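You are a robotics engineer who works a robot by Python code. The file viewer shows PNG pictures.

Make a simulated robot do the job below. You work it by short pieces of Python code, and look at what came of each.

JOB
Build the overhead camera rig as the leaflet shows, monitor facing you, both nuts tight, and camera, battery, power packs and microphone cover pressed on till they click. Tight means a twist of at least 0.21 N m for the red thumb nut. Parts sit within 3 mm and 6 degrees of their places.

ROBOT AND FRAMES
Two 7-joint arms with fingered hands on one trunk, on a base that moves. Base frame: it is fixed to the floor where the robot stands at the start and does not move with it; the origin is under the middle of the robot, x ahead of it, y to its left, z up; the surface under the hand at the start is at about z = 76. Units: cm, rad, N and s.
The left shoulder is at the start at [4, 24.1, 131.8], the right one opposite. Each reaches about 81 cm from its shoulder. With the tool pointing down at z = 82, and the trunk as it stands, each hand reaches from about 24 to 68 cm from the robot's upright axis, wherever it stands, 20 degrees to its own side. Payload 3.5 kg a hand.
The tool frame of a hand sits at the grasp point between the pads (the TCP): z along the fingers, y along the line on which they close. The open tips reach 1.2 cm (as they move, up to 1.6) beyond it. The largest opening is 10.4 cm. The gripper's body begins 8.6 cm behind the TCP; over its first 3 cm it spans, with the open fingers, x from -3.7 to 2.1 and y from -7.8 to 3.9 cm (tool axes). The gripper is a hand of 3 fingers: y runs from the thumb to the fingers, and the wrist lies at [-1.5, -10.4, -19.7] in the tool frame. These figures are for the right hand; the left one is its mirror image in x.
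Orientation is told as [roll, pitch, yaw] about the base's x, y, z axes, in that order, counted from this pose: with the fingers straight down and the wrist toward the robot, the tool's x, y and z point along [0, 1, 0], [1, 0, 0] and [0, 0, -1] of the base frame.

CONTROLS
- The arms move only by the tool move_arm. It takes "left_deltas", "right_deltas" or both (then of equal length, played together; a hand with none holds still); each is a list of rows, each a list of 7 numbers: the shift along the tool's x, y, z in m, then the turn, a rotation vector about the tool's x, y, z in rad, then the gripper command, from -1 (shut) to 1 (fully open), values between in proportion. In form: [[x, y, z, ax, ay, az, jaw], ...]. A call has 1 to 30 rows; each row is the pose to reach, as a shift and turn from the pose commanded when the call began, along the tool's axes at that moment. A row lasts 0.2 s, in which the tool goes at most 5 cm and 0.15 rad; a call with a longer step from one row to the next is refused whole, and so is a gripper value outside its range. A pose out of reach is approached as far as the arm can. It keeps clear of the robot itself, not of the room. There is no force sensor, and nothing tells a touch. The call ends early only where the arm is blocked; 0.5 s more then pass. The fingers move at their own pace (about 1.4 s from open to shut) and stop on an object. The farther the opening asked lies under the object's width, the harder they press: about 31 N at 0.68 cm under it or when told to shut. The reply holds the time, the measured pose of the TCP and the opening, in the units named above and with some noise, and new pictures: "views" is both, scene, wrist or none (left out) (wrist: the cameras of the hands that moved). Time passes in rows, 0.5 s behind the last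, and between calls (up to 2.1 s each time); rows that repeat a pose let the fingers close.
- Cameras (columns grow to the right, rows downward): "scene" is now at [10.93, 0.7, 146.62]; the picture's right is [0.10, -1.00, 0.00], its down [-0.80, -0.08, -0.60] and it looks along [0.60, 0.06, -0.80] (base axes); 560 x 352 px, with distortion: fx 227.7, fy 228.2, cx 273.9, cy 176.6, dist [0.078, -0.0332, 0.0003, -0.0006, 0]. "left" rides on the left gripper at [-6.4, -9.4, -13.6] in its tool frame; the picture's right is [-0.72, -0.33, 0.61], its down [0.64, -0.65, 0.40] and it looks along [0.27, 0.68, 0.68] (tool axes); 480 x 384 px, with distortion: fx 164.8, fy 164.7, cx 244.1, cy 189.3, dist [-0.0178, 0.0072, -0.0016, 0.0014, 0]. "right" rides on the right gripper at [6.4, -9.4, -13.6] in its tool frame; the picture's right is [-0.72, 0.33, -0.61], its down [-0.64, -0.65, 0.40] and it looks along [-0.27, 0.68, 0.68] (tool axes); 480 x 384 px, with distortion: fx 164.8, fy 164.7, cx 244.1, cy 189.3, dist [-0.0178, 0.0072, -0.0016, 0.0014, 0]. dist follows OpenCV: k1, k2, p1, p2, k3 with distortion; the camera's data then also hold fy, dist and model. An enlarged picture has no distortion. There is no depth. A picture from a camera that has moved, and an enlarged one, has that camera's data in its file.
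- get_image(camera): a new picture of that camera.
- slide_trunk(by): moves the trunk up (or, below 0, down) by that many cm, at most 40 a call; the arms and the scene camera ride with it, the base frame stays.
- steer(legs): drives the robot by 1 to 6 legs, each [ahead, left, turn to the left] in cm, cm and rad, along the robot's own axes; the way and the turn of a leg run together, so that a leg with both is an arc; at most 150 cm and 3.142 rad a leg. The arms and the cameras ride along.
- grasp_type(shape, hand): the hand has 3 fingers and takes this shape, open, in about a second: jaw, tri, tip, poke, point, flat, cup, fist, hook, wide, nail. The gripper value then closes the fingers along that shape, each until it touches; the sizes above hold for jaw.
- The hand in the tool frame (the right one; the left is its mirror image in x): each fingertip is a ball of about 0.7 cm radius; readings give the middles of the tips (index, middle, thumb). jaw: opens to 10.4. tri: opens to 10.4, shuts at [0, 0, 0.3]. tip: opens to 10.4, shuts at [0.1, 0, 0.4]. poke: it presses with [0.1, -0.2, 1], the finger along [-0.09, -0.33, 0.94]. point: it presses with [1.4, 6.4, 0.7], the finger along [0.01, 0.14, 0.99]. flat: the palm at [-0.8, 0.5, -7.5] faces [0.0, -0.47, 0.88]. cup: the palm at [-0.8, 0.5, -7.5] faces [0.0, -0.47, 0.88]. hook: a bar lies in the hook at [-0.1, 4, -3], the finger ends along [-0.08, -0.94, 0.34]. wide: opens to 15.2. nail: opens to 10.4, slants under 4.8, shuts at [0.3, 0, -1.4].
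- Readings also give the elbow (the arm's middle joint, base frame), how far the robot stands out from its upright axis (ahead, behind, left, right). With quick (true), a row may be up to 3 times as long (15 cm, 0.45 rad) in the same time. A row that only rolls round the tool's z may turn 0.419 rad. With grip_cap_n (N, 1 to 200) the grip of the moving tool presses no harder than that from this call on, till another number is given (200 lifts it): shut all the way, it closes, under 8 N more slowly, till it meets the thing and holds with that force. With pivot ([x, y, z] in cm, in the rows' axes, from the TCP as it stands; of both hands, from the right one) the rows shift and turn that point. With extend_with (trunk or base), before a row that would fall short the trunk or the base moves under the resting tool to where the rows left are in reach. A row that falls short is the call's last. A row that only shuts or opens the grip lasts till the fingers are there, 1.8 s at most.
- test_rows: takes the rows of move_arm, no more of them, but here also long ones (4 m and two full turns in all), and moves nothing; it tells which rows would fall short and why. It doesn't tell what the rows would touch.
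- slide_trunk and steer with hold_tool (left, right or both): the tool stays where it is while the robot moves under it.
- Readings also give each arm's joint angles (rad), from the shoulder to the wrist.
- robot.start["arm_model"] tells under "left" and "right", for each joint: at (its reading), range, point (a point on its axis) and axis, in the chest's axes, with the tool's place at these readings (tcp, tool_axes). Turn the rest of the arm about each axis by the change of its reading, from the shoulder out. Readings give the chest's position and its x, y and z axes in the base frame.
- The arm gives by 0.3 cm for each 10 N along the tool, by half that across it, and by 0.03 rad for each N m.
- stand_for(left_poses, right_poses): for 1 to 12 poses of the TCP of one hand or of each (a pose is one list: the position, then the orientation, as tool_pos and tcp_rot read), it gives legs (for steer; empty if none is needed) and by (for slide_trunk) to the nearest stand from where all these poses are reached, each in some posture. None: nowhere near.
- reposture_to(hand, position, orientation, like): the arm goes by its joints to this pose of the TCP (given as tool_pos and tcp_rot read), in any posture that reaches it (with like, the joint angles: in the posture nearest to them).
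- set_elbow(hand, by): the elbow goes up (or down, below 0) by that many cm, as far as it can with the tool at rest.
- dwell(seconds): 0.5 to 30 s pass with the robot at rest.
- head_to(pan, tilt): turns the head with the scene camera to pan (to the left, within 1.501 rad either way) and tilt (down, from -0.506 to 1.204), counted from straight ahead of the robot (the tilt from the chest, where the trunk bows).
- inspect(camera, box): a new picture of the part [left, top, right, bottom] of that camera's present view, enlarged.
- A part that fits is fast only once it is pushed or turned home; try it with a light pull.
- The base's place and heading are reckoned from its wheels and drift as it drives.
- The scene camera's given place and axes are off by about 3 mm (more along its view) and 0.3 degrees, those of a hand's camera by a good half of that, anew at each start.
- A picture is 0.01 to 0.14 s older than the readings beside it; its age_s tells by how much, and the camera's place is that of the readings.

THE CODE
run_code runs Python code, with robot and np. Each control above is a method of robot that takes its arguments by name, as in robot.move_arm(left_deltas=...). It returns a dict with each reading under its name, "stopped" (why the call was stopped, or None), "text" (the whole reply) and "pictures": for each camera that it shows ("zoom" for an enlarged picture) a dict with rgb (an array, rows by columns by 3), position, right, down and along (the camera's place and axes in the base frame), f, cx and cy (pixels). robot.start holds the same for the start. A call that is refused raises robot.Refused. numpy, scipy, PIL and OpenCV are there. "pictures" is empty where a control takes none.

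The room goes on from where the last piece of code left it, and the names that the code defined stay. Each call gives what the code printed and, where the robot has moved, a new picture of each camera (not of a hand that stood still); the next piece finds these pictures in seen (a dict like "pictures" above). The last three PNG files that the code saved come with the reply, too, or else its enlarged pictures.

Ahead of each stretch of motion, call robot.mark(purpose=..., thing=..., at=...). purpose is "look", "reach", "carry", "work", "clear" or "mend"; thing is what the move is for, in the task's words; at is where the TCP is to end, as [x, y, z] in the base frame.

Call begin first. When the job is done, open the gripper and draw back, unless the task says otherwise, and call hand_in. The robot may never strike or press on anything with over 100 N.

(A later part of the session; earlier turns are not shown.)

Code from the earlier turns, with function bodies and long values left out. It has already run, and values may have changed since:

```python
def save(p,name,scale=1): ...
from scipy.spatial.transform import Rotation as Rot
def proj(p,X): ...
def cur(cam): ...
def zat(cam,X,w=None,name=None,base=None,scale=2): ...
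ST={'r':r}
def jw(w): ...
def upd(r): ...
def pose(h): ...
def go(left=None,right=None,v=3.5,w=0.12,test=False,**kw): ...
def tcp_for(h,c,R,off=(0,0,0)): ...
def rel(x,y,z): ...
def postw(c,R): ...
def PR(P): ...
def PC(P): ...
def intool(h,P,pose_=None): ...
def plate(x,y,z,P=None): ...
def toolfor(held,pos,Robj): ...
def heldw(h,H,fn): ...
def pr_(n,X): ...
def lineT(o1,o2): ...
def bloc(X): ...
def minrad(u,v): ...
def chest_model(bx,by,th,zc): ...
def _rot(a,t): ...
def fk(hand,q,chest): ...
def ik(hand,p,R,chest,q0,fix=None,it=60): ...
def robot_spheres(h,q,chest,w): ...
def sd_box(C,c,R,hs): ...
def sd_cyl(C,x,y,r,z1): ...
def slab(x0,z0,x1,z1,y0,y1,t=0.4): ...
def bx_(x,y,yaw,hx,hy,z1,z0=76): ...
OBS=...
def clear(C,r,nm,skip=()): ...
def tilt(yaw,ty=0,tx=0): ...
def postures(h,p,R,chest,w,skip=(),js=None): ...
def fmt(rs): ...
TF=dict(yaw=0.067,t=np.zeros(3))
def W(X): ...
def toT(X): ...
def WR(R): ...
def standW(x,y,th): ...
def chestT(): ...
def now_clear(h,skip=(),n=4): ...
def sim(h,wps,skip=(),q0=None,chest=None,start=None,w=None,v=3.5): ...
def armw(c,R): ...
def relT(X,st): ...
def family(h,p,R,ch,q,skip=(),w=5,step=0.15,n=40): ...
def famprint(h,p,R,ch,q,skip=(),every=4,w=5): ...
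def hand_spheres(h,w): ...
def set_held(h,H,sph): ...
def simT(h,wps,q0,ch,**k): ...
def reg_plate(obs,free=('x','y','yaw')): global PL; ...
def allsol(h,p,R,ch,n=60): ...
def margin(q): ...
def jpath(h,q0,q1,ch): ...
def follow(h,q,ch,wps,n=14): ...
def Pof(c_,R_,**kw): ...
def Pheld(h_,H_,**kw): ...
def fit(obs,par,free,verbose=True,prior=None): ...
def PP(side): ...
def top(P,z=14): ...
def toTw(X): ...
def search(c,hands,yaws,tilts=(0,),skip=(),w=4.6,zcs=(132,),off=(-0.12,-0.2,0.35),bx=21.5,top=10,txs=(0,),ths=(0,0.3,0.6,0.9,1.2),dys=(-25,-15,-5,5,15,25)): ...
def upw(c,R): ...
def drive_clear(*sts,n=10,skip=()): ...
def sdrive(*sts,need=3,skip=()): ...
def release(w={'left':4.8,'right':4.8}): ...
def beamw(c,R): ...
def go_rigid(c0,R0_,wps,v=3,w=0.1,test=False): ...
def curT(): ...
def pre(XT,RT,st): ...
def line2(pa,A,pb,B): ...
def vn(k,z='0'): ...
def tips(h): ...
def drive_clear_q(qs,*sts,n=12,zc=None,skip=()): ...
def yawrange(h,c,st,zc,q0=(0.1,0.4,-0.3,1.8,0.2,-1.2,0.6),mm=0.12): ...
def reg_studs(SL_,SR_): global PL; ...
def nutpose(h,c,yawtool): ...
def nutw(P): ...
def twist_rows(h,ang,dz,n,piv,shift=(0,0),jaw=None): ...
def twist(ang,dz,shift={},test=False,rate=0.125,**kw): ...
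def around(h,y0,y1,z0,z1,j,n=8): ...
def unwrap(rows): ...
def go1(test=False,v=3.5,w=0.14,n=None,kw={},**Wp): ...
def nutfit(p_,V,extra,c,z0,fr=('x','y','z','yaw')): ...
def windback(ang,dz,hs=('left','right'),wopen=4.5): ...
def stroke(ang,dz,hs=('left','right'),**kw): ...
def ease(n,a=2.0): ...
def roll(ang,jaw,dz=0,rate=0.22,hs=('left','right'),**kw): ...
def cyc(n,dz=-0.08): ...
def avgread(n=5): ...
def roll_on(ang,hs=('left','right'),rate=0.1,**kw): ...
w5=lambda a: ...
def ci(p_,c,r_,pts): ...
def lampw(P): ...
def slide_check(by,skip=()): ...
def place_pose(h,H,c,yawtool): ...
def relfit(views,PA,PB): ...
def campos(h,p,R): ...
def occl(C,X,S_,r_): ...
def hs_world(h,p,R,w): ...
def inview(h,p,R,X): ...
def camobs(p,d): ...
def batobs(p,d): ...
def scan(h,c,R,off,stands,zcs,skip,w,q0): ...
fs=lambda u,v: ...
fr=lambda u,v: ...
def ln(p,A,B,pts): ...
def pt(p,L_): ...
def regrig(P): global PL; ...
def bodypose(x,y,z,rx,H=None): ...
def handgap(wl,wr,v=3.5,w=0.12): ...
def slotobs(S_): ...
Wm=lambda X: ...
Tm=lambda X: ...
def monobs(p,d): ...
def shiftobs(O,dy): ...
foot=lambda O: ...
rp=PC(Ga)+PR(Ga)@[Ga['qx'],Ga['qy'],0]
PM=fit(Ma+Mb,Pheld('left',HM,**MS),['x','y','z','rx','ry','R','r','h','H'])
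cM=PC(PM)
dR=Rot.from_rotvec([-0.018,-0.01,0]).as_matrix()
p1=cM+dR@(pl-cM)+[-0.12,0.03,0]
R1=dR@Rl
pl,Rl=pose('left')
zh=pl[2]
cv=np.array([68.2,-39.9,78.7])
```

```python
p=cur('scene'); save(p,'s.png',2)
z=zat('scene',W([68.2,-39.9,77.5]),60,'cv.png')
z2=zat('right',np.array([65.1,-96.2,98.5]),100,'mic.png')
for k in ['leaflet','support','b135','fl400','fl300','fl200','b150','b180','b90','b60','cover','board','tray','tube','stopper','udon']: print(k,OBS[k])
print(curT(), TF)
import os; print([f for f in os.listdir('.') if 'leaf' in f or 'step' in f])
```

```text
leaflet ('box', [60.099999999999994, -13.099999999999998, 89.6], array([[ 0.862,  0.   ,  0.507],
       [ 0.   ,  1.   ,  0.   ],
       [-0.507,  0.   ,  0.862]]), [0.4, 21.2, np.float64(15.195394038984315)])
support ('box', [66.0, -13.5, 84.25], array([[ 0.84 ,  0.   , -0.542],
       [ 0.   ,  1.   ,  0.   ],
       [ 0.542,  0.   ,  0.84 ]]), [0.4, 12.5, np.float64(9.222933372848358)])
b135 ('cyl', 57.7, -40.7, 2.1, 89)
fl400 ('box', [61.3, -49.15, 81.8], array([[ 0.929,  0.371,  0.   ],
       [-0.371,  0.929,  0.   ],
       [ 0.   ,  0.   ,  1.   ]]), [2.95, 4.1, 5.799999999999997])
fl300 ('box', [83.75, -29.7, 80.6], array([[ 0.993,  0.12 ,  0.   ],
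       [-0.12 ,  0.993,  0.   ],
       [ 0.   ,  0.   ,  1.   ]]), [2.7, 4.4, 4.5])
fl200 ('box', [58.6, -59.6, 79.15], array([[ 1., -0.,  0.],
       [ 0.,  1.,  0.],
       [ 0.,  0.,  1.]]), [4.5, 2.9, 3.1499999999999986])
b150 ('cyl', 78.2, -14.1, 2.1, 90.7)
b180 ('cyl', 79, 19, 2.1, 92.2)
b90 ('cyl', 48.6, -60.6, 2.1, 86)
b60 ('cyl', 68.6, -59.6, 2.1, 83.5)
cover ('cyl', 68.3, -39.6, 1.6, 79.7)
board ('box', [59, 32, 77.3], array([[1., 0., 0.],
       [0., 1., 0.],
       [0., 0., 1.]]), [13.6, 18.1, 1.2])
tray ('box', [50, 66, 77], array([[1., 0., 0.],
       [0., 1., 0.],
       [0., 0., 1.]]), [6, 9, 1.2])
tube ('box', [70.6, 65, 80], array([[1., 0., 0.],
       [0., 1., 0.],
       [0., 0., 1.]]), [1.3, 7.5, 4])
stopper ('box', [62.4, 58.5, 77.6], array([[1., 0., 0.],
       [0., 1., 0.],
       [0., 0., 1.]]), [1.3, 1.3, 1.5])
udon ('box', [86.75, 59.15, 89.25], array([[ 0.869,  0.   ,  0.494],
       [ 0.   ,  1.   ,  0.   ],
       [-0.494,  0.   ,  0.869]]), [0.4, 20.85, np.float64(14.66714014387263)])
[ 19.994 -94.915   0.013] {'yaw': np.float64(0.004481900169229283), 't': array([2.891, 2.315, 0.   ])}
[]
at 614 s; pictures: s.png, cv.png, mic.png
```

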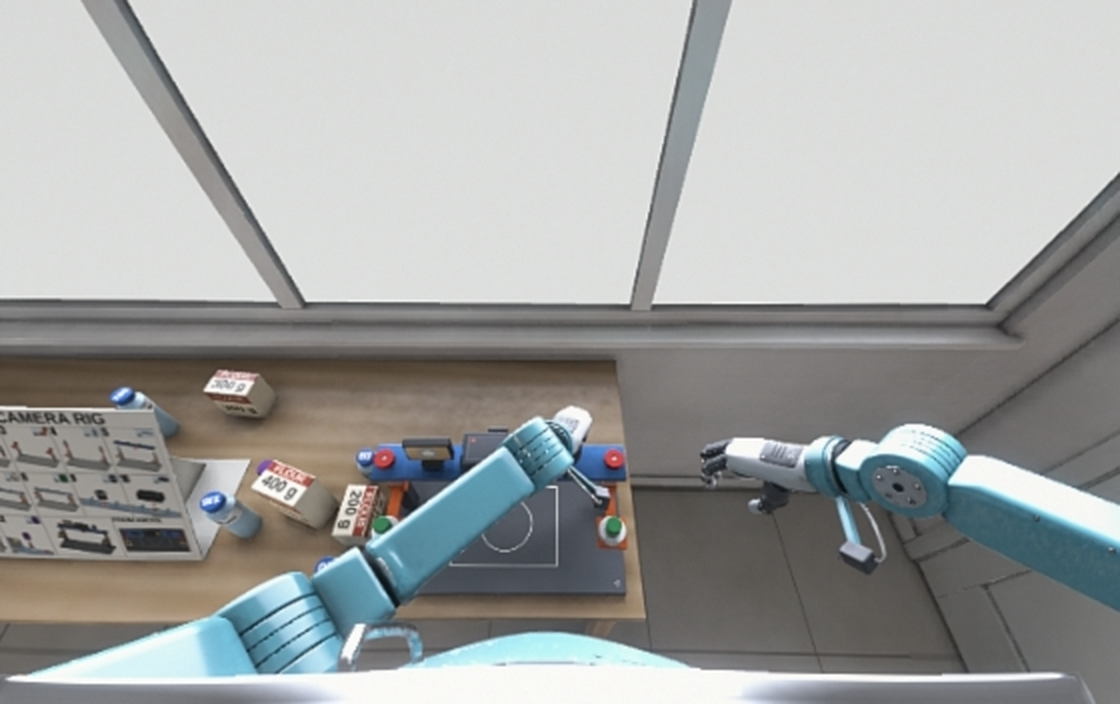

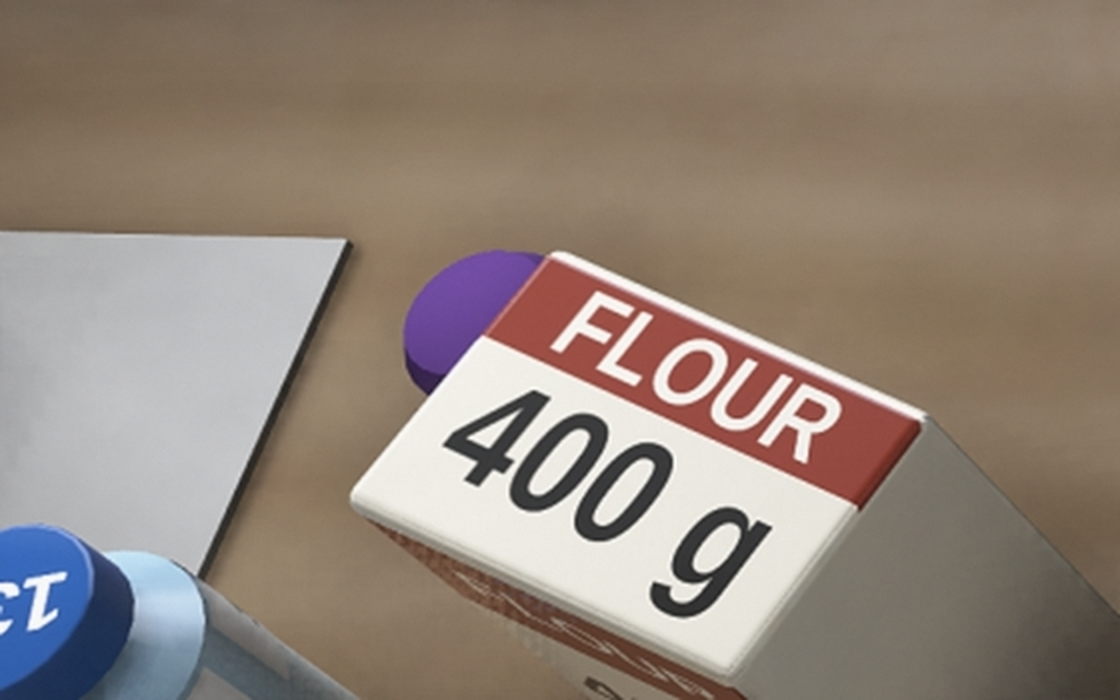

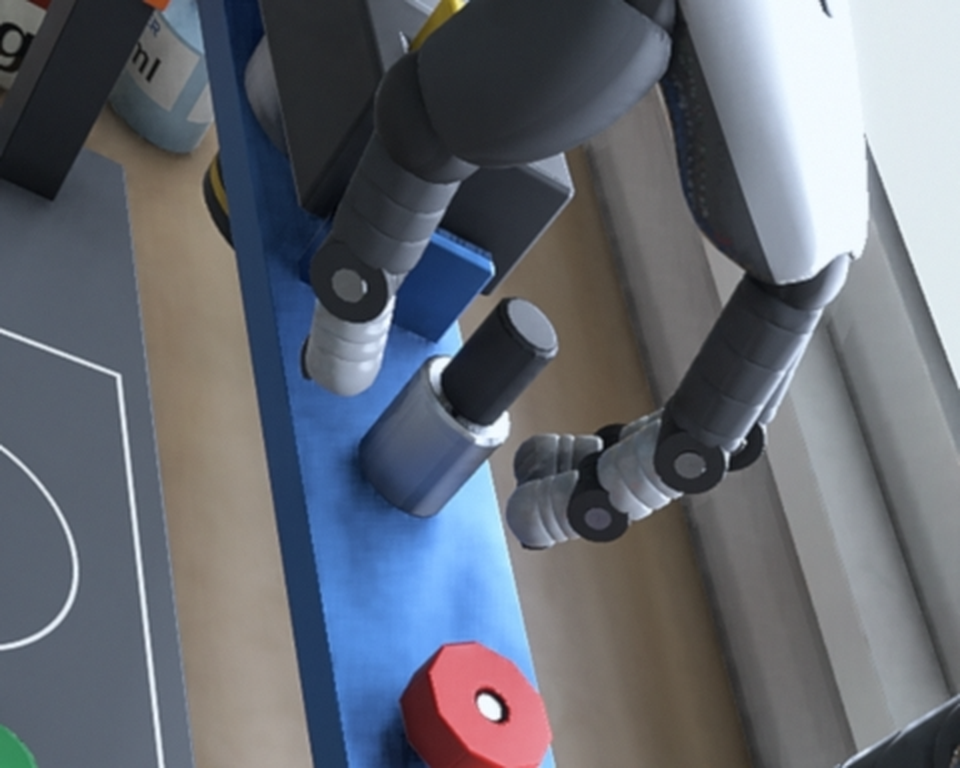

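```python
cT=np.array([68.2,-39.9,78.4])
for h in('left','right'):
    res=[]
    for yaw in np.arange(-1.8,2.01,0.2):
        for ty in(-0.4,-0.25,-0.12,0,0.12,0.25,0.4):
            for tx in(-0.15,0,0.1,0.2):
                R=tilt(yaw,ty,tx); p=tcp_for(h,cT,R,(-0.2,-0.05,0.35)); s=hand_spheres(h,4.6)
                nm=['hand']*(len(s)-3)+['cam']*3
                c=min(clear(p+[0,0,dz]+s[:,:3]@R.T,s[:,3],nm,('cover',))[0] for dz in(0,3,6,10,15,20,26))
                wr=p+R@np.array([-1.5*(1 if h=='right' else -1),-10.4,-19.7])
                cw=min(clear(wr[None]+[0,0,dz],np.array([5.5]),['wr'],('cover',))[0] for dz in (0,5,10))
                res.append((min(c[0],cw[0]),round(yaw,1),ty,tx,c,cw))
    res.sort(key=lambda x:-x[0])
    print(h)
    for r in res[:8]: print('  ',r)
    print('  tx0'); 
    for r in [r for r in res if r[3]==0][:14]: print('  ',r)
```

```text
left
   (2.5, np.float64(0.2), 0.12, 0.2, (2.5, 'fl400', 'hand'), (3.1, 'leaflet', 'wr'))
   (2.4, np.float64(1.0), 0.4, 0.2, (2.4, 'fl400', 'hand'), (7.3, 'fl400', 'wr'))
   (2.3, np.float64(0.4), 0.12, 0.2, (2.3, 'fl400', 'hand'), (4.0, 'leaflet', 'wr'))
   (2.3, np.float64(0.6), 0.12, 0.2, (2.3, 'fl400', 'hand'), (4.8, 'leaflet', 'wr'))
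   (2.3, np.float64(0.8), 0.12, 0.2, (2.3, 'fl400', 'hand'), (5.5, 'leaflet', 'wr'))
   (2.2, np.float64(-0.0), 0.12, 0.1, (2.2, 'b135', 'hand'), (2.8, 'leaflet', 'wr'))
   (2.2, np.float64(1.0), 0.25, 0.2, (2.2, 'leaflet', 'hand'), (7.0, 'fl400', 'wr'))
   (2.1, np.float64(-0.4), 0.25, 0.2, (2.1, 'fl400', 'hand'), (2.6, 'leaflet', 'wr'))
  tx0
   (1.9, np.float64(1.2), 0.4, 0, (1.9, 'leaflet', 'hand'), (6.4, 'fl400', 'wr'))
   (1.5, np.float64(1.2), 0.25, 0, (1.5, 'leaflet', 'hand'), (5.7, 'fl400', 'wr'))
   (1.4, np.float64(1.0), 0.4, 0, (1.4, 'fl400', 'hand'), (5.3, 'fl400', 'wr'))
   (1.2, np.float64(0.6), 0, 0, (1.2, 'b135', 'hand'), (4.2, 'b135', 'wr'))
   (1.2, np.float64(1.4), 0.4, 0, (1.2, 'leaflet', 'hand'), (7.5, 'fl400', 'wr'))
   (1.1, np.float64(0.2), 0.12, 0, (1.1, 'b135', 'hand'), (4.0, 'b135', 'wr'))
   (1.1, np.float64(0.4), 0.12, 0, (1.1, 'fl400', 'hand'), (4.3, 'b135', 'wr'))
   (1.1, np.float64(1.2), 0.12, 0, (1.1, 'fl400', 'hand'), (5.4, 'fl400', 'wr'))
   (1.0, np.float64(-0.2), 0.12, 0, (1.0, 'b135', 'hand'), (2.1, 'leaflet', 'wr'))
   (1.0, np.float64(0.8), 0, 0, (1.0, 'fl400', 'hand'), (4.8, 'b135', 'wr'))
   (0.9, np.float64(-0.0), 0.12, 0, (0.9, 'b135', 'hand'), (3.5, 'leaflet', 'wr'))
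   (0.9, np.float64(-0.0), 0.25, 0, (0.9, 'b135', 'hand'), (3.7, 'b135', 'wr'))
   (0.9, np.float64(0.4), 0, 0, (0.9, 'b135', 'hand'), (4.0, 'b135', 'wr'))
   (0.9, np.float64(1.0), -0.12, 0, (0.9, 'leaflet', 'hand'), (4.5, 'b135', 'wr'))
right
   (2.7, np.float64(0.6), 0, 0.2, (2.7, 'leaflet', 'hand'), (4.8, 'leaflet', 'wr'))
   (2.5, np.float64(0.4), 0, 0.1, (2.5, 'leaflet', 'cam'), (5.2, 'leaflet', 'wr'))
   (2.5, np.float64(0.4), 0.12, 0.2, (2.5, 'leaflet', 'cam'), (6.2, 'leaflet', 'wr'))
   (2.5, np.float64(0.6), 0.12, 0.2, (2.5, 'fl400', 'hand'), (6.7, 'fl400', 'wr'))
   (2.4, np.float64(0.8), 0.12, 0.2, (2.4, 'fl400', 'hand'), (6.8, 'fl400', 'wr'))
   (2.3, np.float64(0.6), 0, 0.1, (2.3, 'fl400', 'hand'), (5.8, 'b135', 'wr'))
   (2.3, np.float64(1.0), 0.25, 0.2, (2.3, 'leaflet', 'hand'), (7.2, 'fl400', 'wr'))
   (2.3, np.float64(1.0), 0.4, 0.2, (2.3, 'fl400', 'hand'), (7.7, 'fl400', 'wr'))
  tx0
   (2.0, np.float64(-1.8), -0.4, 0, (2.0, 'fl300', 'cam'), (3.3, 'leaflet', 'wr'))
   (1.8, np.float64(0.4), 0, 0, (1.8, 'b135', 'hand'), (4.3, 'b135', 'wr'))
   (1.8, np.float64(1.2), 0.4, 0, (1.8, 'fl400', 'hand'), (7.2, 'fl400', 'wr'))
   (1.6, np.float64(0.6), 0, 0, (1.6, 'fl400', 'hand'), (5.0, 'b135', 'wr'))
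   (1.4, np.float64(1.2), 0.25, 0, (1.4, 'fl400', 'hand'), (6.3, 'fl400', 'wr'))
   (1.3, np.float64(0.2), 0.12, 0, (1.3, 'fl400', 'hand'), (4.1, 'b135', 'wr'))
   (1.3, np.float64(1.4), 0.4, 0, (1.3, 'leaflet', 'hand'), (8.6, 'fl400', 'wr'))
   (1.2, np.float64(0.2), 0, 0, (1.2, 'b135', 'hand'), (4.0, 'b135', 'wr'))
   (1.2, np.float64(0.4), 0.12, 0, (1.2, 'fl400', 'hand'), (4.9, 'b135', 'wr'))
   (1.2, np.float64(0.6), -0.12, 0, (1.2, 'b135', 'cam'), (4.2, 'b135', 'wr'))
   (1.2, np.float64(0.8), 0, 0, (1.2, 'fl400', 'hand'), (5.4, 'fl400', 'wr'))
   (1.2, np.float64(1.0), 0.4, 0, (1.2, 'fl400', 'hand'), (5.7, 'fl400', 'wr'))
   (1.1, np.float64(1.0), -0.12, 0, (1.1, 'fl400', 'hand'), (5.4, 'fl400', 'wr'))
   (1.0, np.float64(0.4), -0.12, 0, (1.0, 'b135', 'hand'), (4.0, 'b135', 'wr'))
at 614 s; pictures: none, as the robot has not moved
```

```python
print(ST['r']['left_tool_pos'],ST['r']['right_tool_pos'],ST['r']['left_joint angles'],ST['r']['right_joint angles'])
for h,yaws in(('left',(0,0.15,0.3,0.45,0.6)),('right',(0.3,0.45,0.6))):
  for yaw in yaws:
    for ty,tx in((0,0.1),(0.06,0.1),(0.12,0.1),(0.06,0.15),(0,0.05)):
        R=tilt(yaw,ty,tx); p=tcp_for(h,cT,R,(-0.2,-0.05,0.35)); s=hand_spheres(h,4.6)
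        nm=['hand']*(len(s)-3)+['cam']*3
        d={}
        for dz in(0,3,6,10,15,20,26):
            for c in clear(p+[0,0,dz]+s[:,:3]@R.T,s[:,3],nm,('cover',))[:4]:
                if c[0]<d.get(c[1],(99,))[0]: d[c[1]]=(c[0],c[2],dz)
        print(h,yaw,ty,tx,sorted(d.items(),key=lambda x:x[1][0])[:3])
```

```text
[64.82, -96.24, 97.65] [56.88, -118.17, 103.92] [0.314, -0.026, -0.869, 1.25, -0.134, -0.901, 0.609] [0.229, 1.086, -0.888, 1.873, 1.084, -0.56, -0.321]
left 0 0 0.1 [('leaflet', (0.5, 'hand', 0)), ('b135', (2.4, 'hand', 0)), ('fl400', (3.4, 'hand', 0))]
left 0 0.06 0.1 [('leaflet', (1.5, 'hand', 0)), ('b135', (2.3, 'hand', 0)), ('fl400', (2.9, 'hand', 0))]
left 0 0.12 0.1 [('b135', (2.2, 'hand', 0)), ('fl400', (2.4, 'hand', 0)), ('leaflet', (2.4, 'hand', 3))]
left 0 0.06 0.15 [('leaflet', (1.5, 'hand', 0)), ('b135', (3.0, 'hand', 0)), ('fl400', (3.1, 'hand', 0))]
left 0 0 0.05 [('leaflet', (0.6, 'hand', 0)), ('b135', (1.7, 'hand', 0)), ('fl400', (3.3, 'hand', 0))]
left 0.15 0 0.1 [('leaflet', (1.2, 'hand', 3)), ('b135', (2.2, 'hand', 0)), ('fl400', (3.0, 'hand', 0))]
left 0.15 0.06 0.1 [('leaflet', (2.1, 'hand', 3)), ('b135', (2.3, 'hand', 0)), ('fl400', (2.6, 'hand', 0))]
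left 0.15 0.12 0.1 [('fl400', (2.1, 'hand', 0)), ('b135', (2.3, 'hand', 0)), ('leaflet', (3.0, 'hand', 3))]
left 0.15 0.06 0.15 [('leaflet', (2.0, 'hand', 3)), ('fl400', (2.8, 'hand', 0)), ('b135', (2.9, 'hand', 0))]
left 0.15 0 0.05 [('leaflet', (1.3, 'hand', 3)), ('b135', (1.5, 'hand', 0)), ('fl400', (2.8, 'hand', 0))]
left 0.3 0 0.1 [('leaflet', (1.8, 'hand', 3)), ('b135', (2.1, 'hand', 0)), ('fl400', (2.7, 'hand', 0))]
left 0.3 0.06 0.1 [('fl400', (2.2, 'hand', 0)), ('b135', (2.3, 'hand', 0)), ('leaflet', (2.7, 'hand', 3))]
left 0.3 0.12 0.1 [('fl400', (1.8, 'hand', 0)), ('b135', (2.6, 'hand', 0)), ('leaflet', (3.5, 'hand', 3))]
left 0.3 0.06 0.15 [('fl400', (2.5, 'hand', 0)), ('leaflet', (2.5, 'hand', 3)), ('b135', (3.0, 'hand', 0))]
left 0.3 0 0.05 [('b135', (1.5, 'hand', 0)), ('leaflet', (2.0, 'hand', 3)), ('fl400', (2.4, 'hand', 0))]
left 0.45 0 0.1 [('b135', (2.1, 'hand', 0)), ('fl400', (2.4, 'hand', 0)), ('leaflet', (2.4, 'hand', 3))]
left 0.45 0.06 0.1 [('fl400', (2.0, 'hand', 0)), ('b135', (2.5, 'hand', 0)), ('leaflet', (2.9, 'hand', 15))]
left 0.45 0.12 0.1 [('fl400', (1.6, 'hand', 0)), ('b135', (2.9, 'hand', 0)), ('leaflet', (3.4, 'hand', 15))]
left 0.45 0.06 0.15 [('fl400', (2.3, 'hand', 0)), ('leaflet', (2.9, 'hand', 6)), ('b135', (3.1, 'hand', 0))]
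left 0.45 0 0.05 [('b135', (1.5, 'hand', 0)), ('fl400', (2.0, 'hand', 0)), ('leaflet', (2.4, 'hand', 15))]
left 0.6 0 0.1 [('leaflet', (2.0, 'hand', 15)), ('fl400', (2.1, 'hand', 0)), ('b135', (2.3, 'hand', 0))]
left 0.6 0.06 0.1 [('fl400', (1.8, 'hand', 0)), ('leaflet', (2.5, 'hand', 15)), ('b135', (2.7, 'hand', 0))]
left 0.6 0.12 0.1 [('fl400', (1.5, 'hand', 0)), ('leaflet', (3.0, 'hand', 15)), ('b135', (3.3, 'hand', 0))]
left 0.6 0.06 0.15 [('fl400', (2.2, 'hand', 0)), ('leaflet', (2.5, 'hand', 15)), ('b135', (3.3, 'hand', 0))]
left 0.6 0 0.05 [('b135', (1.7, 'hand', 0)), ('fl400', (1.7, 'hand', 0)), ('leaflet', (2.1, 'hand', 15))]
right 0.3 0 0.1 [('leaflet', (1.7, 'cam', 0)), ('b135', (2.7, 'hand', 0)), ('fl400', (2.8, 'hand', 0))]
right 0.3 0.06 0.1 [('leaflet', (2.1, 'cam', 0)), ('fl400', (2.4, 'hand', 0)), ('b135', (3.0, 'hand', 0))]
right 0.3 0.12 0.1 [('fl400', (2.0, 'hand', 0)), ('leaflet', (2.7, 'cam', 0)), ('b135', (3.3, 'hand', 0))]
right 0.3 0.06 0.15 [('leaflet', (1.7, 'cam', 0)), ('fl400', (2.8, 'hand', 0)), ('b135', (3.6, 'hand', 0))]
right 0.3 0 0.05 [('b135', (2.1, 'hand', 0)), ('leaflet', (2.2, 'cam', 0)), ('fl400', (2.4, 'hand', 0))]
right 0.45 0 0.1 [('fl400', (2.6, 'hand', 0)), ('b135', (2.9, 'cam', 0)), ('leaflet', (2.9, 'cam', 0))]
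right 0.45 0.06 0.1 [('fl400', (2.3, 'hand', 0)), ('b135', (3.2, 'cam', 0)), ('leaflet', (3.4, 'cam', 0))]
right 0.45 0.12 0.1 [('fl400', (1.9, 'hand', 0)), ('b135', (3.5, 'cam', 0)), ('leaflet', (3.8, 'hand', 26))]
right 0.45 0.06 0.15 [('fl400', (2.6, 'hand', 0)), ('leaflet', (2.9, 'cam', 0)), ('b135', (3.6, 'cam', 0))]
right 0.45 0 0.05 [('fl400', (2.2, 'hand', 0)), ('b135', (2.4, 'cam', 0)), ('leaflet', (3.0, 'hand', 15))]
right 0.6 0 0.1 [('fl400', (2.3, 'hand', 0)), ('leaflet', (2.6, 'hand', 15)), ('b135', (2.8, 'cam', 0))]
right 0.6 0.06 0.1 [('fl400', (2.0, 'hand', 0)), ('leaflet', (3.1, 'hand', 15)), ('b135', (3.2, 'cam', 0))]
right 0.6 0.12 0.1 [('fl400', (1.7, 'hand', 0)), ('leaflet', (3.4, 'hand', 26)), ('b135', (3.5, 'cam', 0))]
right 0.6 0.06 0.15 [('fl400', (2.4, 'hand', 0)), ('leaflet', (3.1, 'hand', 15)), ('b135', (3.6, 'cam', 0))]
right 0.6 0 0.05 [('fl400', (2.0, 'hand', 0)), ('b135', (2.3, 'cam', 0)), ('leaflet', (2.7, 'hand', 15))]
at 614 s; pictures: none, as the robot has not moved
```

```python
RC=tilt(0.3,0.06,0.12)
stands=[(21,y,th) for y in(-84,-80,-76,-72,-68,-64) for th in(0,0.15,-0.15)]
scan('left',cT,RC,(-0.2,-0.05,0.35),stands,(136,140,144,148),('cover',),4.6,[0.314,0.2,-0.5,1.25,-0.134,-0.9,0.6])
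```

```text
4.0 (21, -84, 0) 140
      (0.51, (3.4, 'leaflet', 'wrist'), [0.49, 0.3, 0.1, 0.55, 0.2, -0.54, -0.03])
      (0.51, (3.2, 'leaflet', 'wrist'), [0.5, 0.4, -0.3, 0.54, 0.4, -0.5, 0.19])
      (0.51, (3.1, 'leaflet', 'wrist'), [0.56, 0.49, -0.7, 0.54, 0.59, -0.45, 0.4])
4.0 (21, -84, 0.15) 136
      (0.58, (3.4, 'leaflet', 'wrist'), [0.58, 0.18, 0.1, 0.65, 0.08, -0.68, -0.07])
      (0.61, (3.2, 'leaflet', 'wrist'), [0.59, 0.31, -0.3, 0.65, 0.3, -0.66, 0.15])
      (0.61, (3.1, 'leaflet', 'wrist'), [0.66, 0.41, -0.7, 0.65, 0.51, -0.61, 0.35])
3.9 (21, -84, 0) 136
      (0.72, (3.3, 'leaflet', 'wrist'), [0.35, 0.32, 0.1, 0.93, 0.19, -0.78, 0.05])
      (0.9, (3.1, 'leaflet', 'wrist'), [0.37, 0.51, -0.3, 0.93, 0.37, -0.72, 0.34])
      (0.9, (3.0, 'leaflet', 'wrist'), [0.47, 0.65, -0.7, 0.94, 0.51, -0.65, 0.6])
3.9 (21, -84, -0.15) 136
      (0.88, (3.2, 'leaflet', 'wrist'), [0.12, 0.48, 0.1, 1.11, 0.31, -0.79, 0.23])
      (1.08, (3.0, 'leaflet', 'wrist'), [0.15, 0.7, -0.3, 1.11, 0.43, -0.7, 0.56])
      (1.08, (3.1, 'leaflet', 'wrist'), [0.28, 0.86, -0.7, 1.11, 0.51, -0.61, 0.85])
at 614 s; pictures: none, as the robot has not moved
```

```python
q0=[0.314,0.2,-0.5,1.25,-0.134,-0.9,0.6]
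for st in [tuple(curT().round(2)),(21,-90,0),(21,-87,0)]:
    print(st); scan('left',cT,RC,(-0.2,-0.05,0.35),[st],(128,131,134,137,140,143),('cover',),4.6,q0)
print(ST['r']['chest position'])
for k in['monitor','lampL','packL','postL','mic','battery','camera']: print(k,OBS[k])
```

```text
(np.float64(19.99), np.float64(-94.92), np.float64(0.01))
4.2 (np.float64(19.99), np.float64(-94.92), np.float64(0.01)) 131
      (0.7, (3.6, 'leaflet', 'wrist'), [0.52, 0.53, 0.1, 0.73, 0.48, -0.79, -0.21])
      (0.7, (3.4, 'leaflet', 'wrist'), [0.54, 0.67, -0.3, 0.73, 0.73, -0.71, -0.03])
      (0.7, (3.3, 'leaflet', 'wrist'), [0.62, 0.78, -0.7, 0.73, 0.95, -0.61, 0.12])
4.1 (np.float64(19.99), np.float64(-94.92), np.float64(0.01)) 128
      (0.91, (3.5, 'leaflet', 'wrist'), [0.45, 0.57, 0.1, 0.95, 0.48, -0.92, -0.12])
      (0.91, (3.3, 'leaflet', 'wrist'), [0.48, 0.75, -0.3, 0.95, 0.72, -0.81, 0.1])
      (0.91, (3.2, 'leaflet', 'wrist'), [0.58, 0.89, -0.7, 0.95, 0.91, -0.69, 0.27])
3.4 (np.float64(19.99), np.float64(-94.92), np.float64(0.01)) 134
      (0.25, (3.9, 'leaflet', 'wrist'), [0.72, 0.5, 0.1, 0.28, 0.53, -0.56, -0.43])
      (0.25, (3.8, 'leaflet', 'wrist'), [0.73, 0.55, -0.3, 0.28, 0.86, -0.53, -0.35])
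      (0.25, (3.7, 'leaflet', 'wrist'), [0.76, 0.6, -0.7, 0.28, 1.19, -0.48, -0.29])
(21, -90, 0)
4.1 (21, -90, 0) 137
      (0.52, (3.6, 'leaflet', 'wrist'), [0.52, 0.42, 0.1, 0.56, 0.39, -0.6, -0.19])
      (0.52, (3.4, 'leaflet', 'wrist'), [0.53, 0.52, -0.3, 0.56, 0.62, -0.55, -0.0])
      (0.52, (3.2, 'leaflet', 'wrist'), [0.58, 0.61, -0.7, 0.56, 0.84, -0.47, 0.16])
4.0 (21, -90, 0) 134
      (0.82, (3.5, 'leaflet', 'wrist'), [0.4, 0.44, 0.1, 0.85, 0.37, -0.78, -0.08])
      (0.82, (3.2, 'leaflet', 'wrist'), [0.42, 0.61, -0.3, 0.85, 0.57, -0.69, 0.17])
      (0.82, (3.1, 'leaflet', 'wrist'), [0.51, 0.74, -0.7, 0.85, 0.74, -0.6, 0.38])
3.9 (21, -90, 0) 128
      (0.93, (3.3, 'leaflet', 'wrist'), [0.3, 0.52, 0.1, 1.21, 0.4, -1.01, 0.05])
      (1.12, (3.1, 'leaflet', 'wrist'), [0.34, 0.77, -0.3, 1.21, 0.59, -0.88, 0.34])
      (1.18, (3.0, 'leaflet', 'wrist'), [0.48, 0.94, -0.7, 1.21, 0.72, -0.76, 0.56])
3.9 (21, -90, 0) 131
      (0.88, (3.4, 'leaflet', 'wrist'), [0.34, 0.48, 0.1, 1.05, 0.37, -0.9, -0.01])
      (1.02, (3.2, 'leaflet', 'wrist'), [0.37, 0.69, -0.3, 1.05, 0.57, -0.8, 0.26])
      (1.02, (3.0, 'leaflet', 'wrist'), [0.48, 0.84, -0.7, 1.05, 0.72, -0.68, 0.49])
(21, -87, 0)
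4.0 (21, -87, 0) 137
      (0.7, (3.4, 'leaflet', 'wrist'), [0.43, 0.37, 0.1, 0.74, 0.28, -0.68, -0.05])
      (0.7, (3.2, 'leaflet', 'wrist'), [0.44, 0.51, -0.3, 0.74, 0.48, -0.62, 0.19])
      (0.7, (3.1, 'leaflet', 'wrist'), [0.52, 0.63, -0.7, 0.74, 0.65, -0.54, 0.41])
3.9 (21, -87, 0) 128
      (0.87, (3.3, 'leaflet', 'wrist'), [0.28, 0.47, 0.1, 1.3, 0.32, -1.06, 0.11])
      (1.07, (3.1, 'leaflet', 'wrist'), [0.31, 0.74, -0.3, 1.3, 0.51, -0.94, 0.42])
      (1.19, (3.0, 'leaflet', 'wrist'), [0.46, 0.92, -0.7, 1.3, 0.63, -0.81, 0.67])
3.9 (21, -87, 0) 131
      (0.83, (3.3, 'leaflet', 'wrist'), [0.3, 0.43, 0.1, 1.15, 0.3, -0.95, 0.06])
      (1.06, (3.1, 'leaflet', 'wrist'), [0.33, 0.66, -0.3, 1.15, 0.48, -0.85, 0.36])
      (1.12, (3.0, 'leaflet', 'wrist'), [0.46, 0.83, -0.7, 1.15, 0.61, -0.74, 0.61])
3.9 (21, -87, 0) 134
      (0.8, (3.4, 'leaflet', 'wrist'), [0.35, 0.39, 0.1, 0.97, 0.28, -0.83, 0.01])
      (0.94, (3.1, 'leaflet', 'wrist'), [0.37, 0.59, -0.3, 0.97, 0.47, -0.75, 0.29])
      (0.94, (3.0, 'leaflet', 'wrist'), [0.47, 0.74, -0.7, 0.97, 0.61, -0.65, 0.53])
[23.5, -92.74, 150.89]
monitor ('box', [61.7, -76.55, 99], array([[1., 0., 0.],
       [0., 1., 0.],
       [0., 0., 1.]]), [0.7, 3.6, 3.4])
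lampL ('cyl', 53.2, -68.9, 2.2, 89.2)
packL ('cyl', 53.2, -68.9, 1.2, 91.2)
postL ('box', [61.7, -68.9, 86.5], array([[1., 0., 0.],
       [0., 1., 0.],
       [0., 0., 1.]]), [1.6, 1.6, 10.5])
mic ('cyl', 61.85, -98.6, 1.2, 100.6)
battery ('box', [61.7, -91.4, 101], array([[1., 0., 0.],
       [0., 1., 0.],
       [0., 0., 1.]]), [1.6, 0.7, 0.8])
camera ('box', [61.9, -87.4, 98.5], array([[1., 0., 0.],
       [0., 1., 0.],
       [0., 0., 1.]]), [3.2, 5.45, 1.75])
at 614 s; pictures: none, as the robot has not moved
```

```python
pL,RL=pose('left')
pC=tcp_for('left',cT,RC,(-0.2,-0.05,0.35))
wps=[(pL+[0,0,5.5],RL,jw(3.7)),(pL+[0.5,4,10],RL,jw(4.0)),(W([65,-72,109]),WR(tilt(0.0,0.03,0.06)),jw(4.6)),(W(pC+[0,-4,29]),WR(RC),jw(4.6)),(W(pC+[0,0,27]),WR(RC),jw(4.6))]
q=sim('left',wps,skip=('mic',))
sim('left',wps[:2],skip=())
go(left=wps,test=True)
print(pC)
```

```text
sim left end q [ 0.47  0.73 -0.2   0.97  0.66 -0.94  0.05] [(-0.2, 'walls', 'hand', [61.0, -99.0, 99.0]), (1.9, 'beam', 'hand', [61.0, -99.0, 99.0]), (3.4, 'postR', 'hand', [61.0, -99.0, 99.0]), (3.8, 'camera', 'hand', [61.0, -99.0, 99.0])]
sim left end q [ 0.32  0.11 -0.8   1.69  0.02 -1.24  0.5 ] [(-0.1, 'walls', 'hand', [61.0, -99.0, 99.0]), (0.5, 'mic', 'hand', [61.0, -99.0, 99.0]), (2.1, 'beam', 'hand', [61.0, -99.0, 99.0]), (3.5, 'postR', 'hand', [61.0, -99.0, 99.0])]
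23 rows: every row is in reach
left fingertips at the last pose, as now bent (base frame): [[74.0, -37.3, 105.0], [73.5, -35.7, 105.1], [68.8, -38.3, 105.7]]
[ 68.353 -40.083  78.729]
at 614 s; pictures: scene
```

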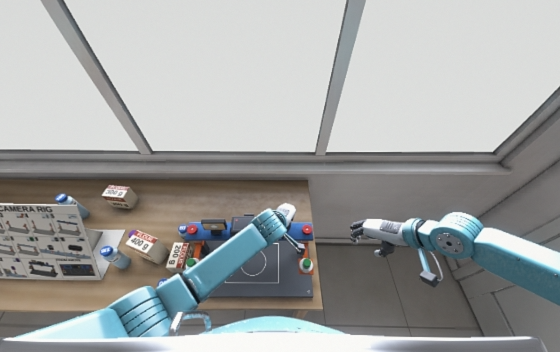

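```python
wps=[(pL+[0,0,6],RL,jw(3.7)),(pL+[0.3,3,10.5],RL,jw(4.0)),(W([65,-72,109]),WR(tilt(0.0,0.03,0.06)),jw(4.6)),(W(pC+[0,-5,29]),WR(RC),jw(4.6)),(W(pC+[0,-0.5,27]),WR(RC),jw(4.6))]
robot.mark(purpose='clear',thing='microphone',at=(pL+[0,0,6]).round(1).tolist())
go(left=wps[:1],v=2.0)
robot.mark(purpose='reach',thing='microphone cover',at=W(pC).round(1).tolist())
r=go(left=wps[1:])
now_clear('left'); slide_check(-19.5,skip=('cover',))
z=zat('left',W([68.2,-39.9,78]),110,'cv.png'); z2=zat('right',np.array([65.1,-96.2,98.5]),80,'mic.png')
```

```text
left at [64.76, -96.36, 103.58] [-0.006, -0.011, -0.35] w 3.66 err [-0.06 -0.12 -0.07]
left at [71.47, -37.73, 105.73] [0.055, 0.117, 0.312] w 4.41 err [0.05 0.23 0.  ]
left clear [(4.9, 'leaflet', 'hand'), (17.2, 'b135', 'hand'), (18.2, 'fl400', 'hand'), (19.6, 'support', 'hand')] q [0.485, 0.771, -0.293, 0.979, 0.712, -0.911, 0.103]
left [(np.float64(-1.2), (3.0, 'leaflet', 'hand')), (np.float64(-0.7), (3.0, 'leaflet', 'hand')), (np.float64(-0.3), (3.0, 'leaflet', 'hand')), (np.float64(0.1), (3.0, 'leaflet', 'hand')), (np.float64(0.5), (3.0, 'leaflet', 'hand'))]
right [(np.float64(-1.7), (8.0, 'armR', 'hand')), (np.float64(-1.3), (8.0, 'armR', 'hand')), (np.float64(-0.9), (8.0, 'armR', 'hand')), (np.float64(-0.5), (8.0, 'armR', 'hand')), (np.float64(-0.1), (8.0, 'armR', 'hand'))]
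at 620 s; pictures: scene, left, cv.png, mic.png
```

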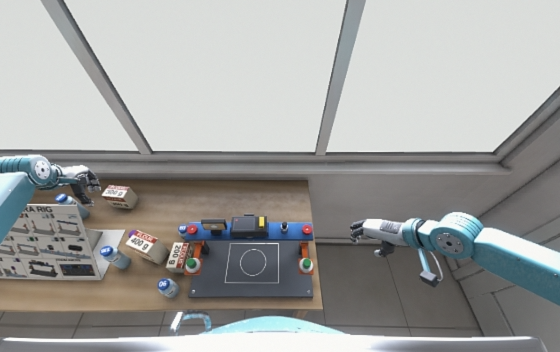

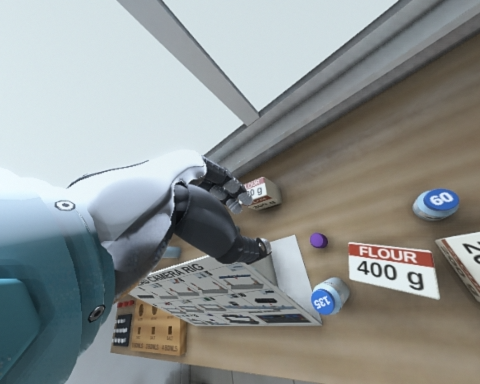

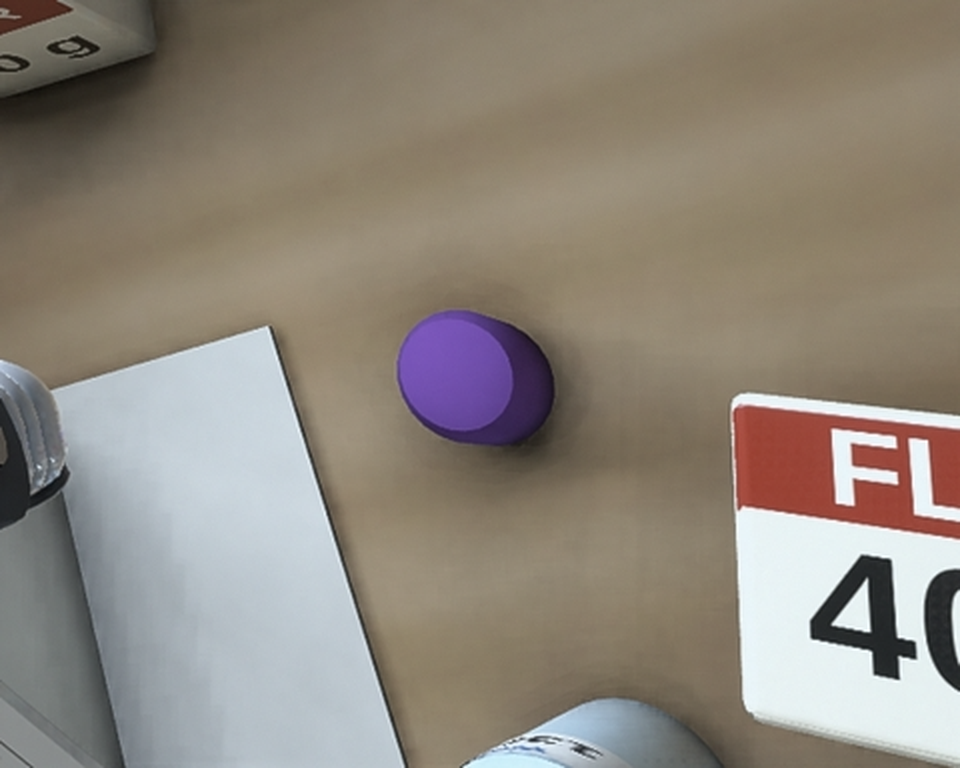

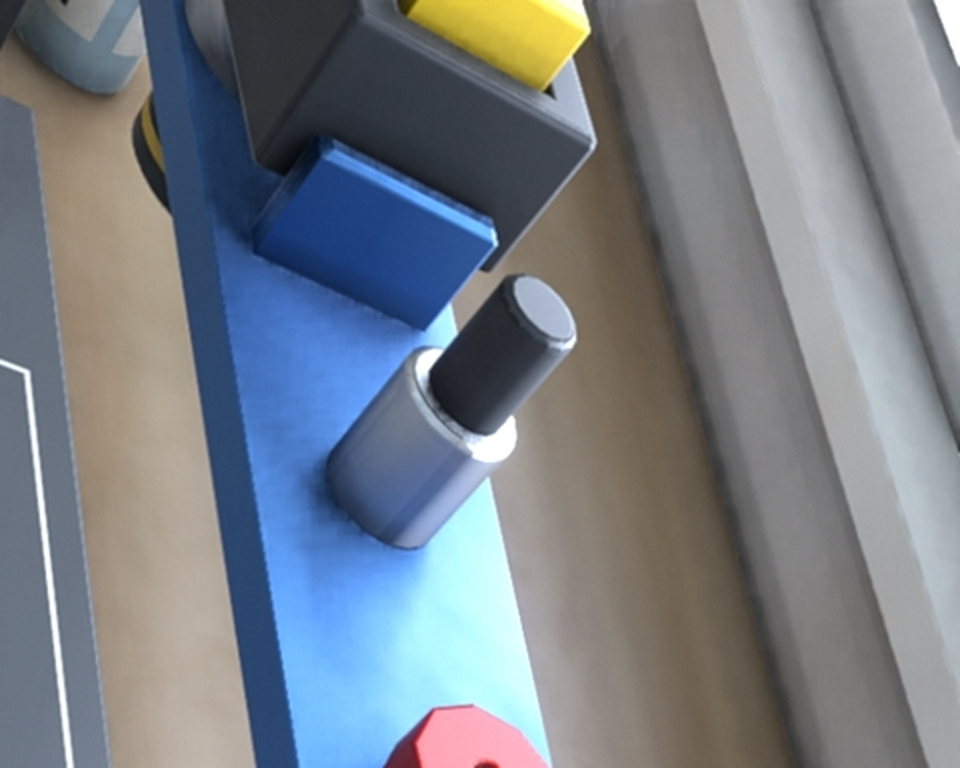

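```python
mic_r0=z2; cv0=z
from PIL import Image, ImageDraw
def overlay(p,keys,name,scale=2):
    im=Image.fromarray(p['rgb']).resize((p['rgb'].shape[1]*scale,p['rgb'].shape[0]*scale),Image.LANCZOS); d=ImageDraw.Draw(im)
    def L(A,B):
        pts=[tuple((np.array(proj(p,W(A+(B-A)*s)))+0.5)*scale) for s in np.linspace(0,1,8)]; d.line(pts,fill=(0,255,0),width=1)
    for k in keys:
        o=OBS[k]
        if o[0]=='box':
            c,R,h=np.array(o[1]),o[2],np.array(o[3]); S=[np.array(s) for s in __import__('itertools').product((-1,1),repeat=3)]
            for a in S:
                for b in S:
                    if np.abs(a-b).sum()==2 and tuple(a)<tuple(b): L(c+R@(a*h),c+R@(b*h))
        else:
            for zz in(76,o[4]):
                A=[np.array([o[1]+o[3]*np.cos(t),o[2]+o[3]*np.sin(t),zz]) for t in np.linspace(0,6.284,17)]
                for a,b in zip(A,A[1:]): L(a,b)
    im.save(name)
p=zat('left',W([62,-41,86]),220); overlay(p,['leaflet','b135','fl400','cover','support'],'ov.png')
```

```text
at 620 s; pictures: ov.png
```

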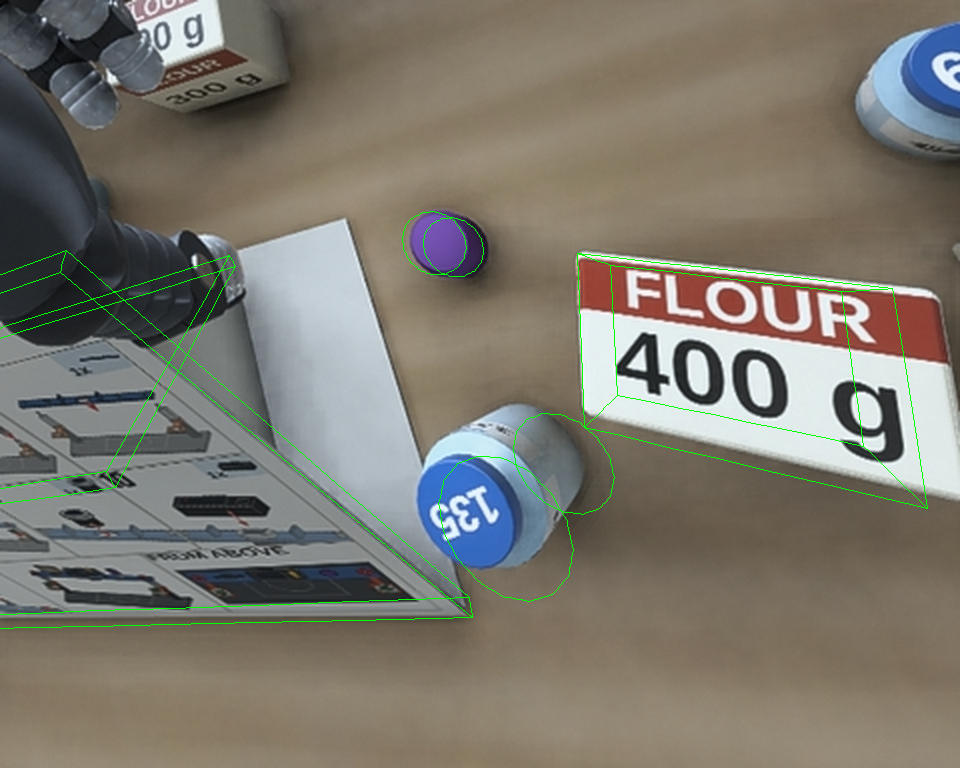

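```python
pl=p
ps=zat('scene',W([61,-43,85]),90); overlay(ps,['leaflet','b135','fl400','cover'],'ovs.png')
```

```text
at 620 s; pictures: ovs.png
```

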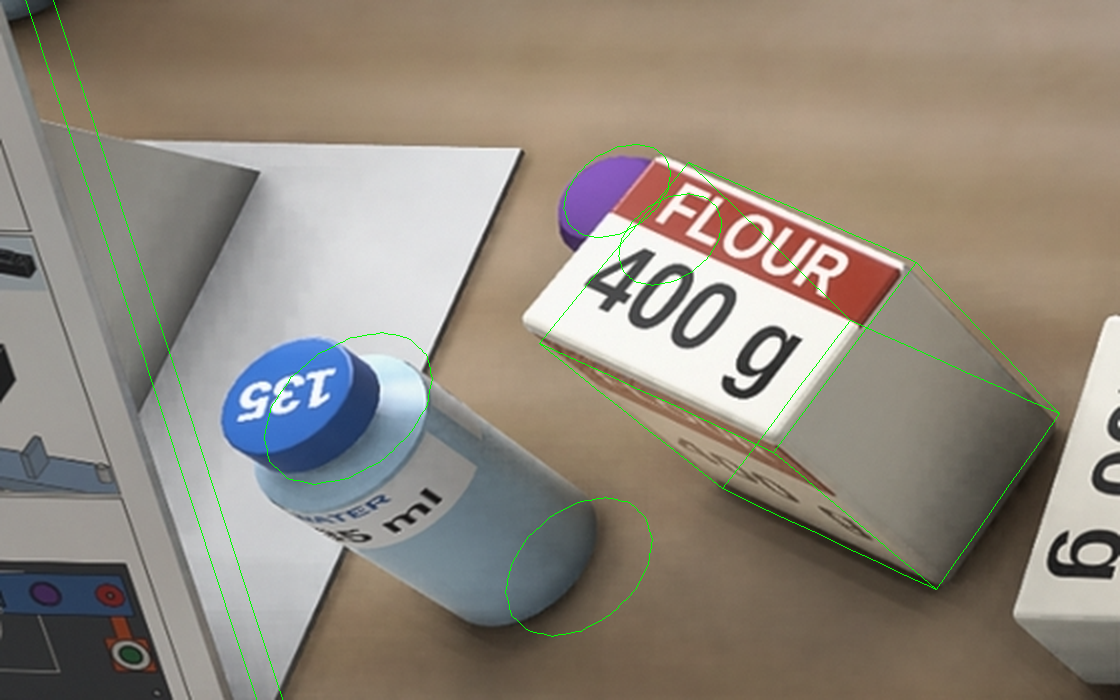

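```python
def rayof(p,u,v,s=2):
    u=(u+0.5)/s-0.5; v=(v+0.5)/s-0.5
    d=np.array(p['along'])+np.array(p['right'])*(u-p['cx'])/p['f']+np.array(p['down'])*(v-p['cy'])/p['f']; return np.array(p['position'],float),d/np.linalg.norm(d)
def tri2(*rs):
    A=np.zeros((3,3)); b=np.zeros(3)
    for o,d in rs: M=np.eye(3)-np.outer(d,d); A+=M; b+=M@o
    x=np.linalg.solve(A,b); return x,[round(float(np.linalg.norm(np.cross(x-o,d))),2) for o,d in rs]
def onz(r_,z): o,d=r_; return o+d*(z-o[2])/d[2]
x,e=tri2(rayof(pl,463,511),rayof(ps,287,397)); print('cap',toT(x),e)
for a,b in(((578,254),(660,155)),((585,415),(524,320)),((938,292),(905,262))):
    x,e=tri2(rayof(pl,*a),rayof(ps,*b)); print('fl',toT(x),e)
x,e=tri2(rayof(cv0,456,373),rayof(ps,612,203)); print('cover',toT(x),e)
for zz in(79,79.5): print(toT(onz(rayof(cv0,456,373),zz)))
print('bottle base',toT(onz(rayof(pl,535,457),76)),toT(onz(rayof(ps,525,557),76)))
print('leaflet corner',toT(onz(rayof(pl,468,615),76.3)))
print('plate corner',tri2(rayof(pl,346,219),rayof(ps,522,149)))
```

```text
cap [ 58.043 -39.329  89.146] [0.3, 0.3]
fl [ 65.288 -46.487  88.919] [0.18, 0.18]
fl [ 60.393 -44.471  88.745] [0.18, 0.18]
fl [ 62.076 -54.59   89.015] [0.19, 0.19]
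cover [ 68.042 -39.769  79.695] [0.24, 0.24]
[ 68.313 -39.755  79.   ]
[ 68.25  -39.876  79.5  ]
bottle base [ 58.029 -39.625  76.   ] [ 57.948 -38.953  76.   ]
leaflet corner [ 52.05  -33.985  76.3  ]
plate corner (array([ 74.072, -31.844,  77.24 ]), [0.22, 0.22])
at 620 s; pictures: none, as the robot has not moved
```

```python
OBS['b135']=('cyl',58.1,-39.5,2.15,87.3); OBS['b135c']=('cyl',58.1,-39.5,1.6,89.1)
OBS['fl400']=('box',[61.25,-49.5,82.35],OBS['fl400'][2],[2.75,4.4,6.35])
cT=np.array([68.25,-39.85,78.4])
res=[]
for yaw in np.arange(0,0.91,0.15):
    for ty in(-0.06,0,0.06,0.12,0.2):
        for tx in(0.05,0.1,0.15,0.2):
            R=tilt(yaw,ty,tx); p=tcp_for('left',cT,R,(-0.2,-0.05,0.35)); s=hand_spheres('left',4.6); nm=['hand']*(len(s)-3)+['cam']*3; d={}
            for dz in(0,3,6,10,15,20,26):
                for c in clear(p+[0,0,dz]+s[:,:3]@R.T,s[:,3],nm,('cover',))[:4]:
                    if c[0]<d.get(c[1],(99,))[0]: d[c[1]]=(c[0],c[2],dz)
            o=sorted(d.items(),key=lambda x:x[1][0])[:3]; res.append((o[0][1][0],round(yaw,2),ty,tx,o))
res.sort(key=lambda x:-x[0])
for tx in(0.05,0.1,0.15,0.2):
    for r_ in [r_ for r_ in res if r_[3]==tx][:3]: print(r_)
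print(hand_spheres('left',4.6).round(1))
```

```text
(1.8, np.float64(0.3), 0.06, 0.05, [('b135c', (1.8, 'hand', 0)), ('fl400', (2.1, 'hand', 0)), ('leaflet', (2.8, 'hand', 3))])
(1.8, np.float64(0.45), 0.06, 0.05, [('fl400', (1.8, 'hand', 0)), ('b135c', (2.2, 'hand', 0)), ('leaflet', (2.9, 'hand', 15))])
(1.8, np.float64(0.6), 0, 0.05, [('fl400', (1.8, 'hand', 0)), ('b135c', (2.0, 'hand', 0)), ('leaflet', (2.1, 'hand', 15))])
(2.4, np.float64(0.3), 0.06, 0.1, [('fl400', (2.4, 'hand', 0)), ('b135c', (2.5, 'hand', 0)), ('leaflet', (2.6, 'hand', 3))])
(2.3, np.float64(0.45), 0, 0.1, [('b135c', (2.3, 'hand', 0)), ('leaflet', (2.4, 'hand', 3)), ('fl400', (2.5, 'hand', 0))])
(2.1, np.float64(0.0), 0.12, 0.1, [('fl400', (2.1, 'cam', 0)), ('b135c', (2.3, 'hand', 0)), ('leaflet', (2.3, 'hand', 3))])
(2.4, np.float64(0.0), 0.12, 0.15, [('leaflet', (2.4, 'hand', 3)), ('fl400', (2.5, 'cam', 0)), ('b135c', (3.0, 'hand', 0))])
(2.4, np.float64(0.15), 0.12, 0.15, [('fl400', (2.4, 'hand', 0)), ('leaflet', (2.8, 'hand', 3)), ('b135c', (3.2, 'hand', 0))])
(2.4, np.float64(0.3), 0.06, 0.15, [('leaflet', (2.4, 'hand', 3)), ('fl400', (2.6, 'hand', 0)), ('b135c', (3.1, 'hand', 0))])
(2.6, np.float64(0.15), 0.12, 0.2, [('fl400', (2.6, 'hand', 0)), ('leaflet', (2.7, 'hand', 6)), ('b135', (3.8, 'hand', 0))])
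(2.6, np.float64(0.45), 0.06, 0.2, [('leaflet', (2.6, 'hand', 6)), ('fl400', (2.8, 'hand', 0)), ('b135c', (3.9, 'hand', 0))])
(2.6, np.float64(0.6), 0.06, 0.2, [('fl400', (2.6, 'hand', 0)), ('leaflet', (2.6, 'hand', 15)), ('b135c', (4.0, 'hand', 0))])
[[ -0.6   3.    0.3   0.8]
 [ -0.6   3.3  -0.8   0.9]
 [ -0.6   3.6  -1.9   0.9]
 [ -0.6   3.9  -3.    1. ]
 [ -0.6   3.9  -3.    1. ]
 [ -0.6   3.6  -5.    1.1]
 [ -0.6   3.2  -7.    1.2]
 [  1.1   3.    0.3   0.8]
 [  1.1   3.3  -0.8   0.9]
 [  1.1   3.6  -1.9   0.9]
 [  1.1   3.9  -3.    1. ]
 [  1.1   3.9  -3.    1. ]
 [  1.1   3.6  -5.    1.1]
 [  1.1   3.2  -7.    1.2]
 [ -0.   -3.    0.2   0.8]
 [ -0.1  -3.4  -1.    1. ]
 [ -0.2  -3.7  -2.3   1.2]
 [ -0.3  -4.1  -3.5   1.3]
 [ -0.3  -4.1  -3.5   1.4]
 [ -0.2  -4.1  -6.    1.8]
 [ -0.   -4.   -8.5   2.3]
 [  0.5   1.8  -8.2   2.4]
 [  0.7  -1.5 -10.5   3. ]
 [  1.3  -5.5 -14.    3.9]
 [  1.5  -7.5 -16.3   3.9]
 [ -6.6 -10.  -14.2   2.1]
 [ -5.   -9.5 -15.    1. ]
 [ -1.5  -8.5 -16.    1.3]]
at 620 s; pictures: none, as the robot has not moved
```

```python
pC=tcp_for('left',cT,RC,(-0.2,-0.05,0.35))
robot.mark(purpose='reach',thing='microphone cover',at=W(pC).round(1).tolist())
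r=upd(robot.slide_trunk(by=-20)); print(r['stopped'],r['left_tool_pos'],r['left_tcp_rot'],r['chest position'],toT(pose('left')[0]))
now_clear('left',('cover',)); now_clear('right')
cv1=zat('left',W([68.25,-39.85,78]),70,'cv.png')
p=zat('left',W([64,-41,84]),330); overlay(p,['leaflet','b135','b135c','fl400','cover'],'ov.png')
```

```text
None [71.35, -37.82, 85.84] [0.058, 0.115, 0.314] [25.46, -92.84, 130.87] [ 68.279 -40.441  85.84 ]
left clear [(2.6, 'fl400', 'hand'), (3.2, 'leaflet', 'hand'), (4.4, 'b135', 'hand'), (4.5, 'b135c', 'hand')] q [0.41, 0.757, -0.136, 1.115, 0.649, -0.976, 0.101]
right clear [(8.1, 'armR', 'hand'), (8.5, 'lampR', 'hand'), (9.5, 'packR', 'hand'), (9.9, 'postR', 'hand')] q [0.194, 1.117, -0.838, 1.937, 1.025, -0.546, -0.274]
at 623 s; pictures: scene, right, left, cv.png, ov.png
```

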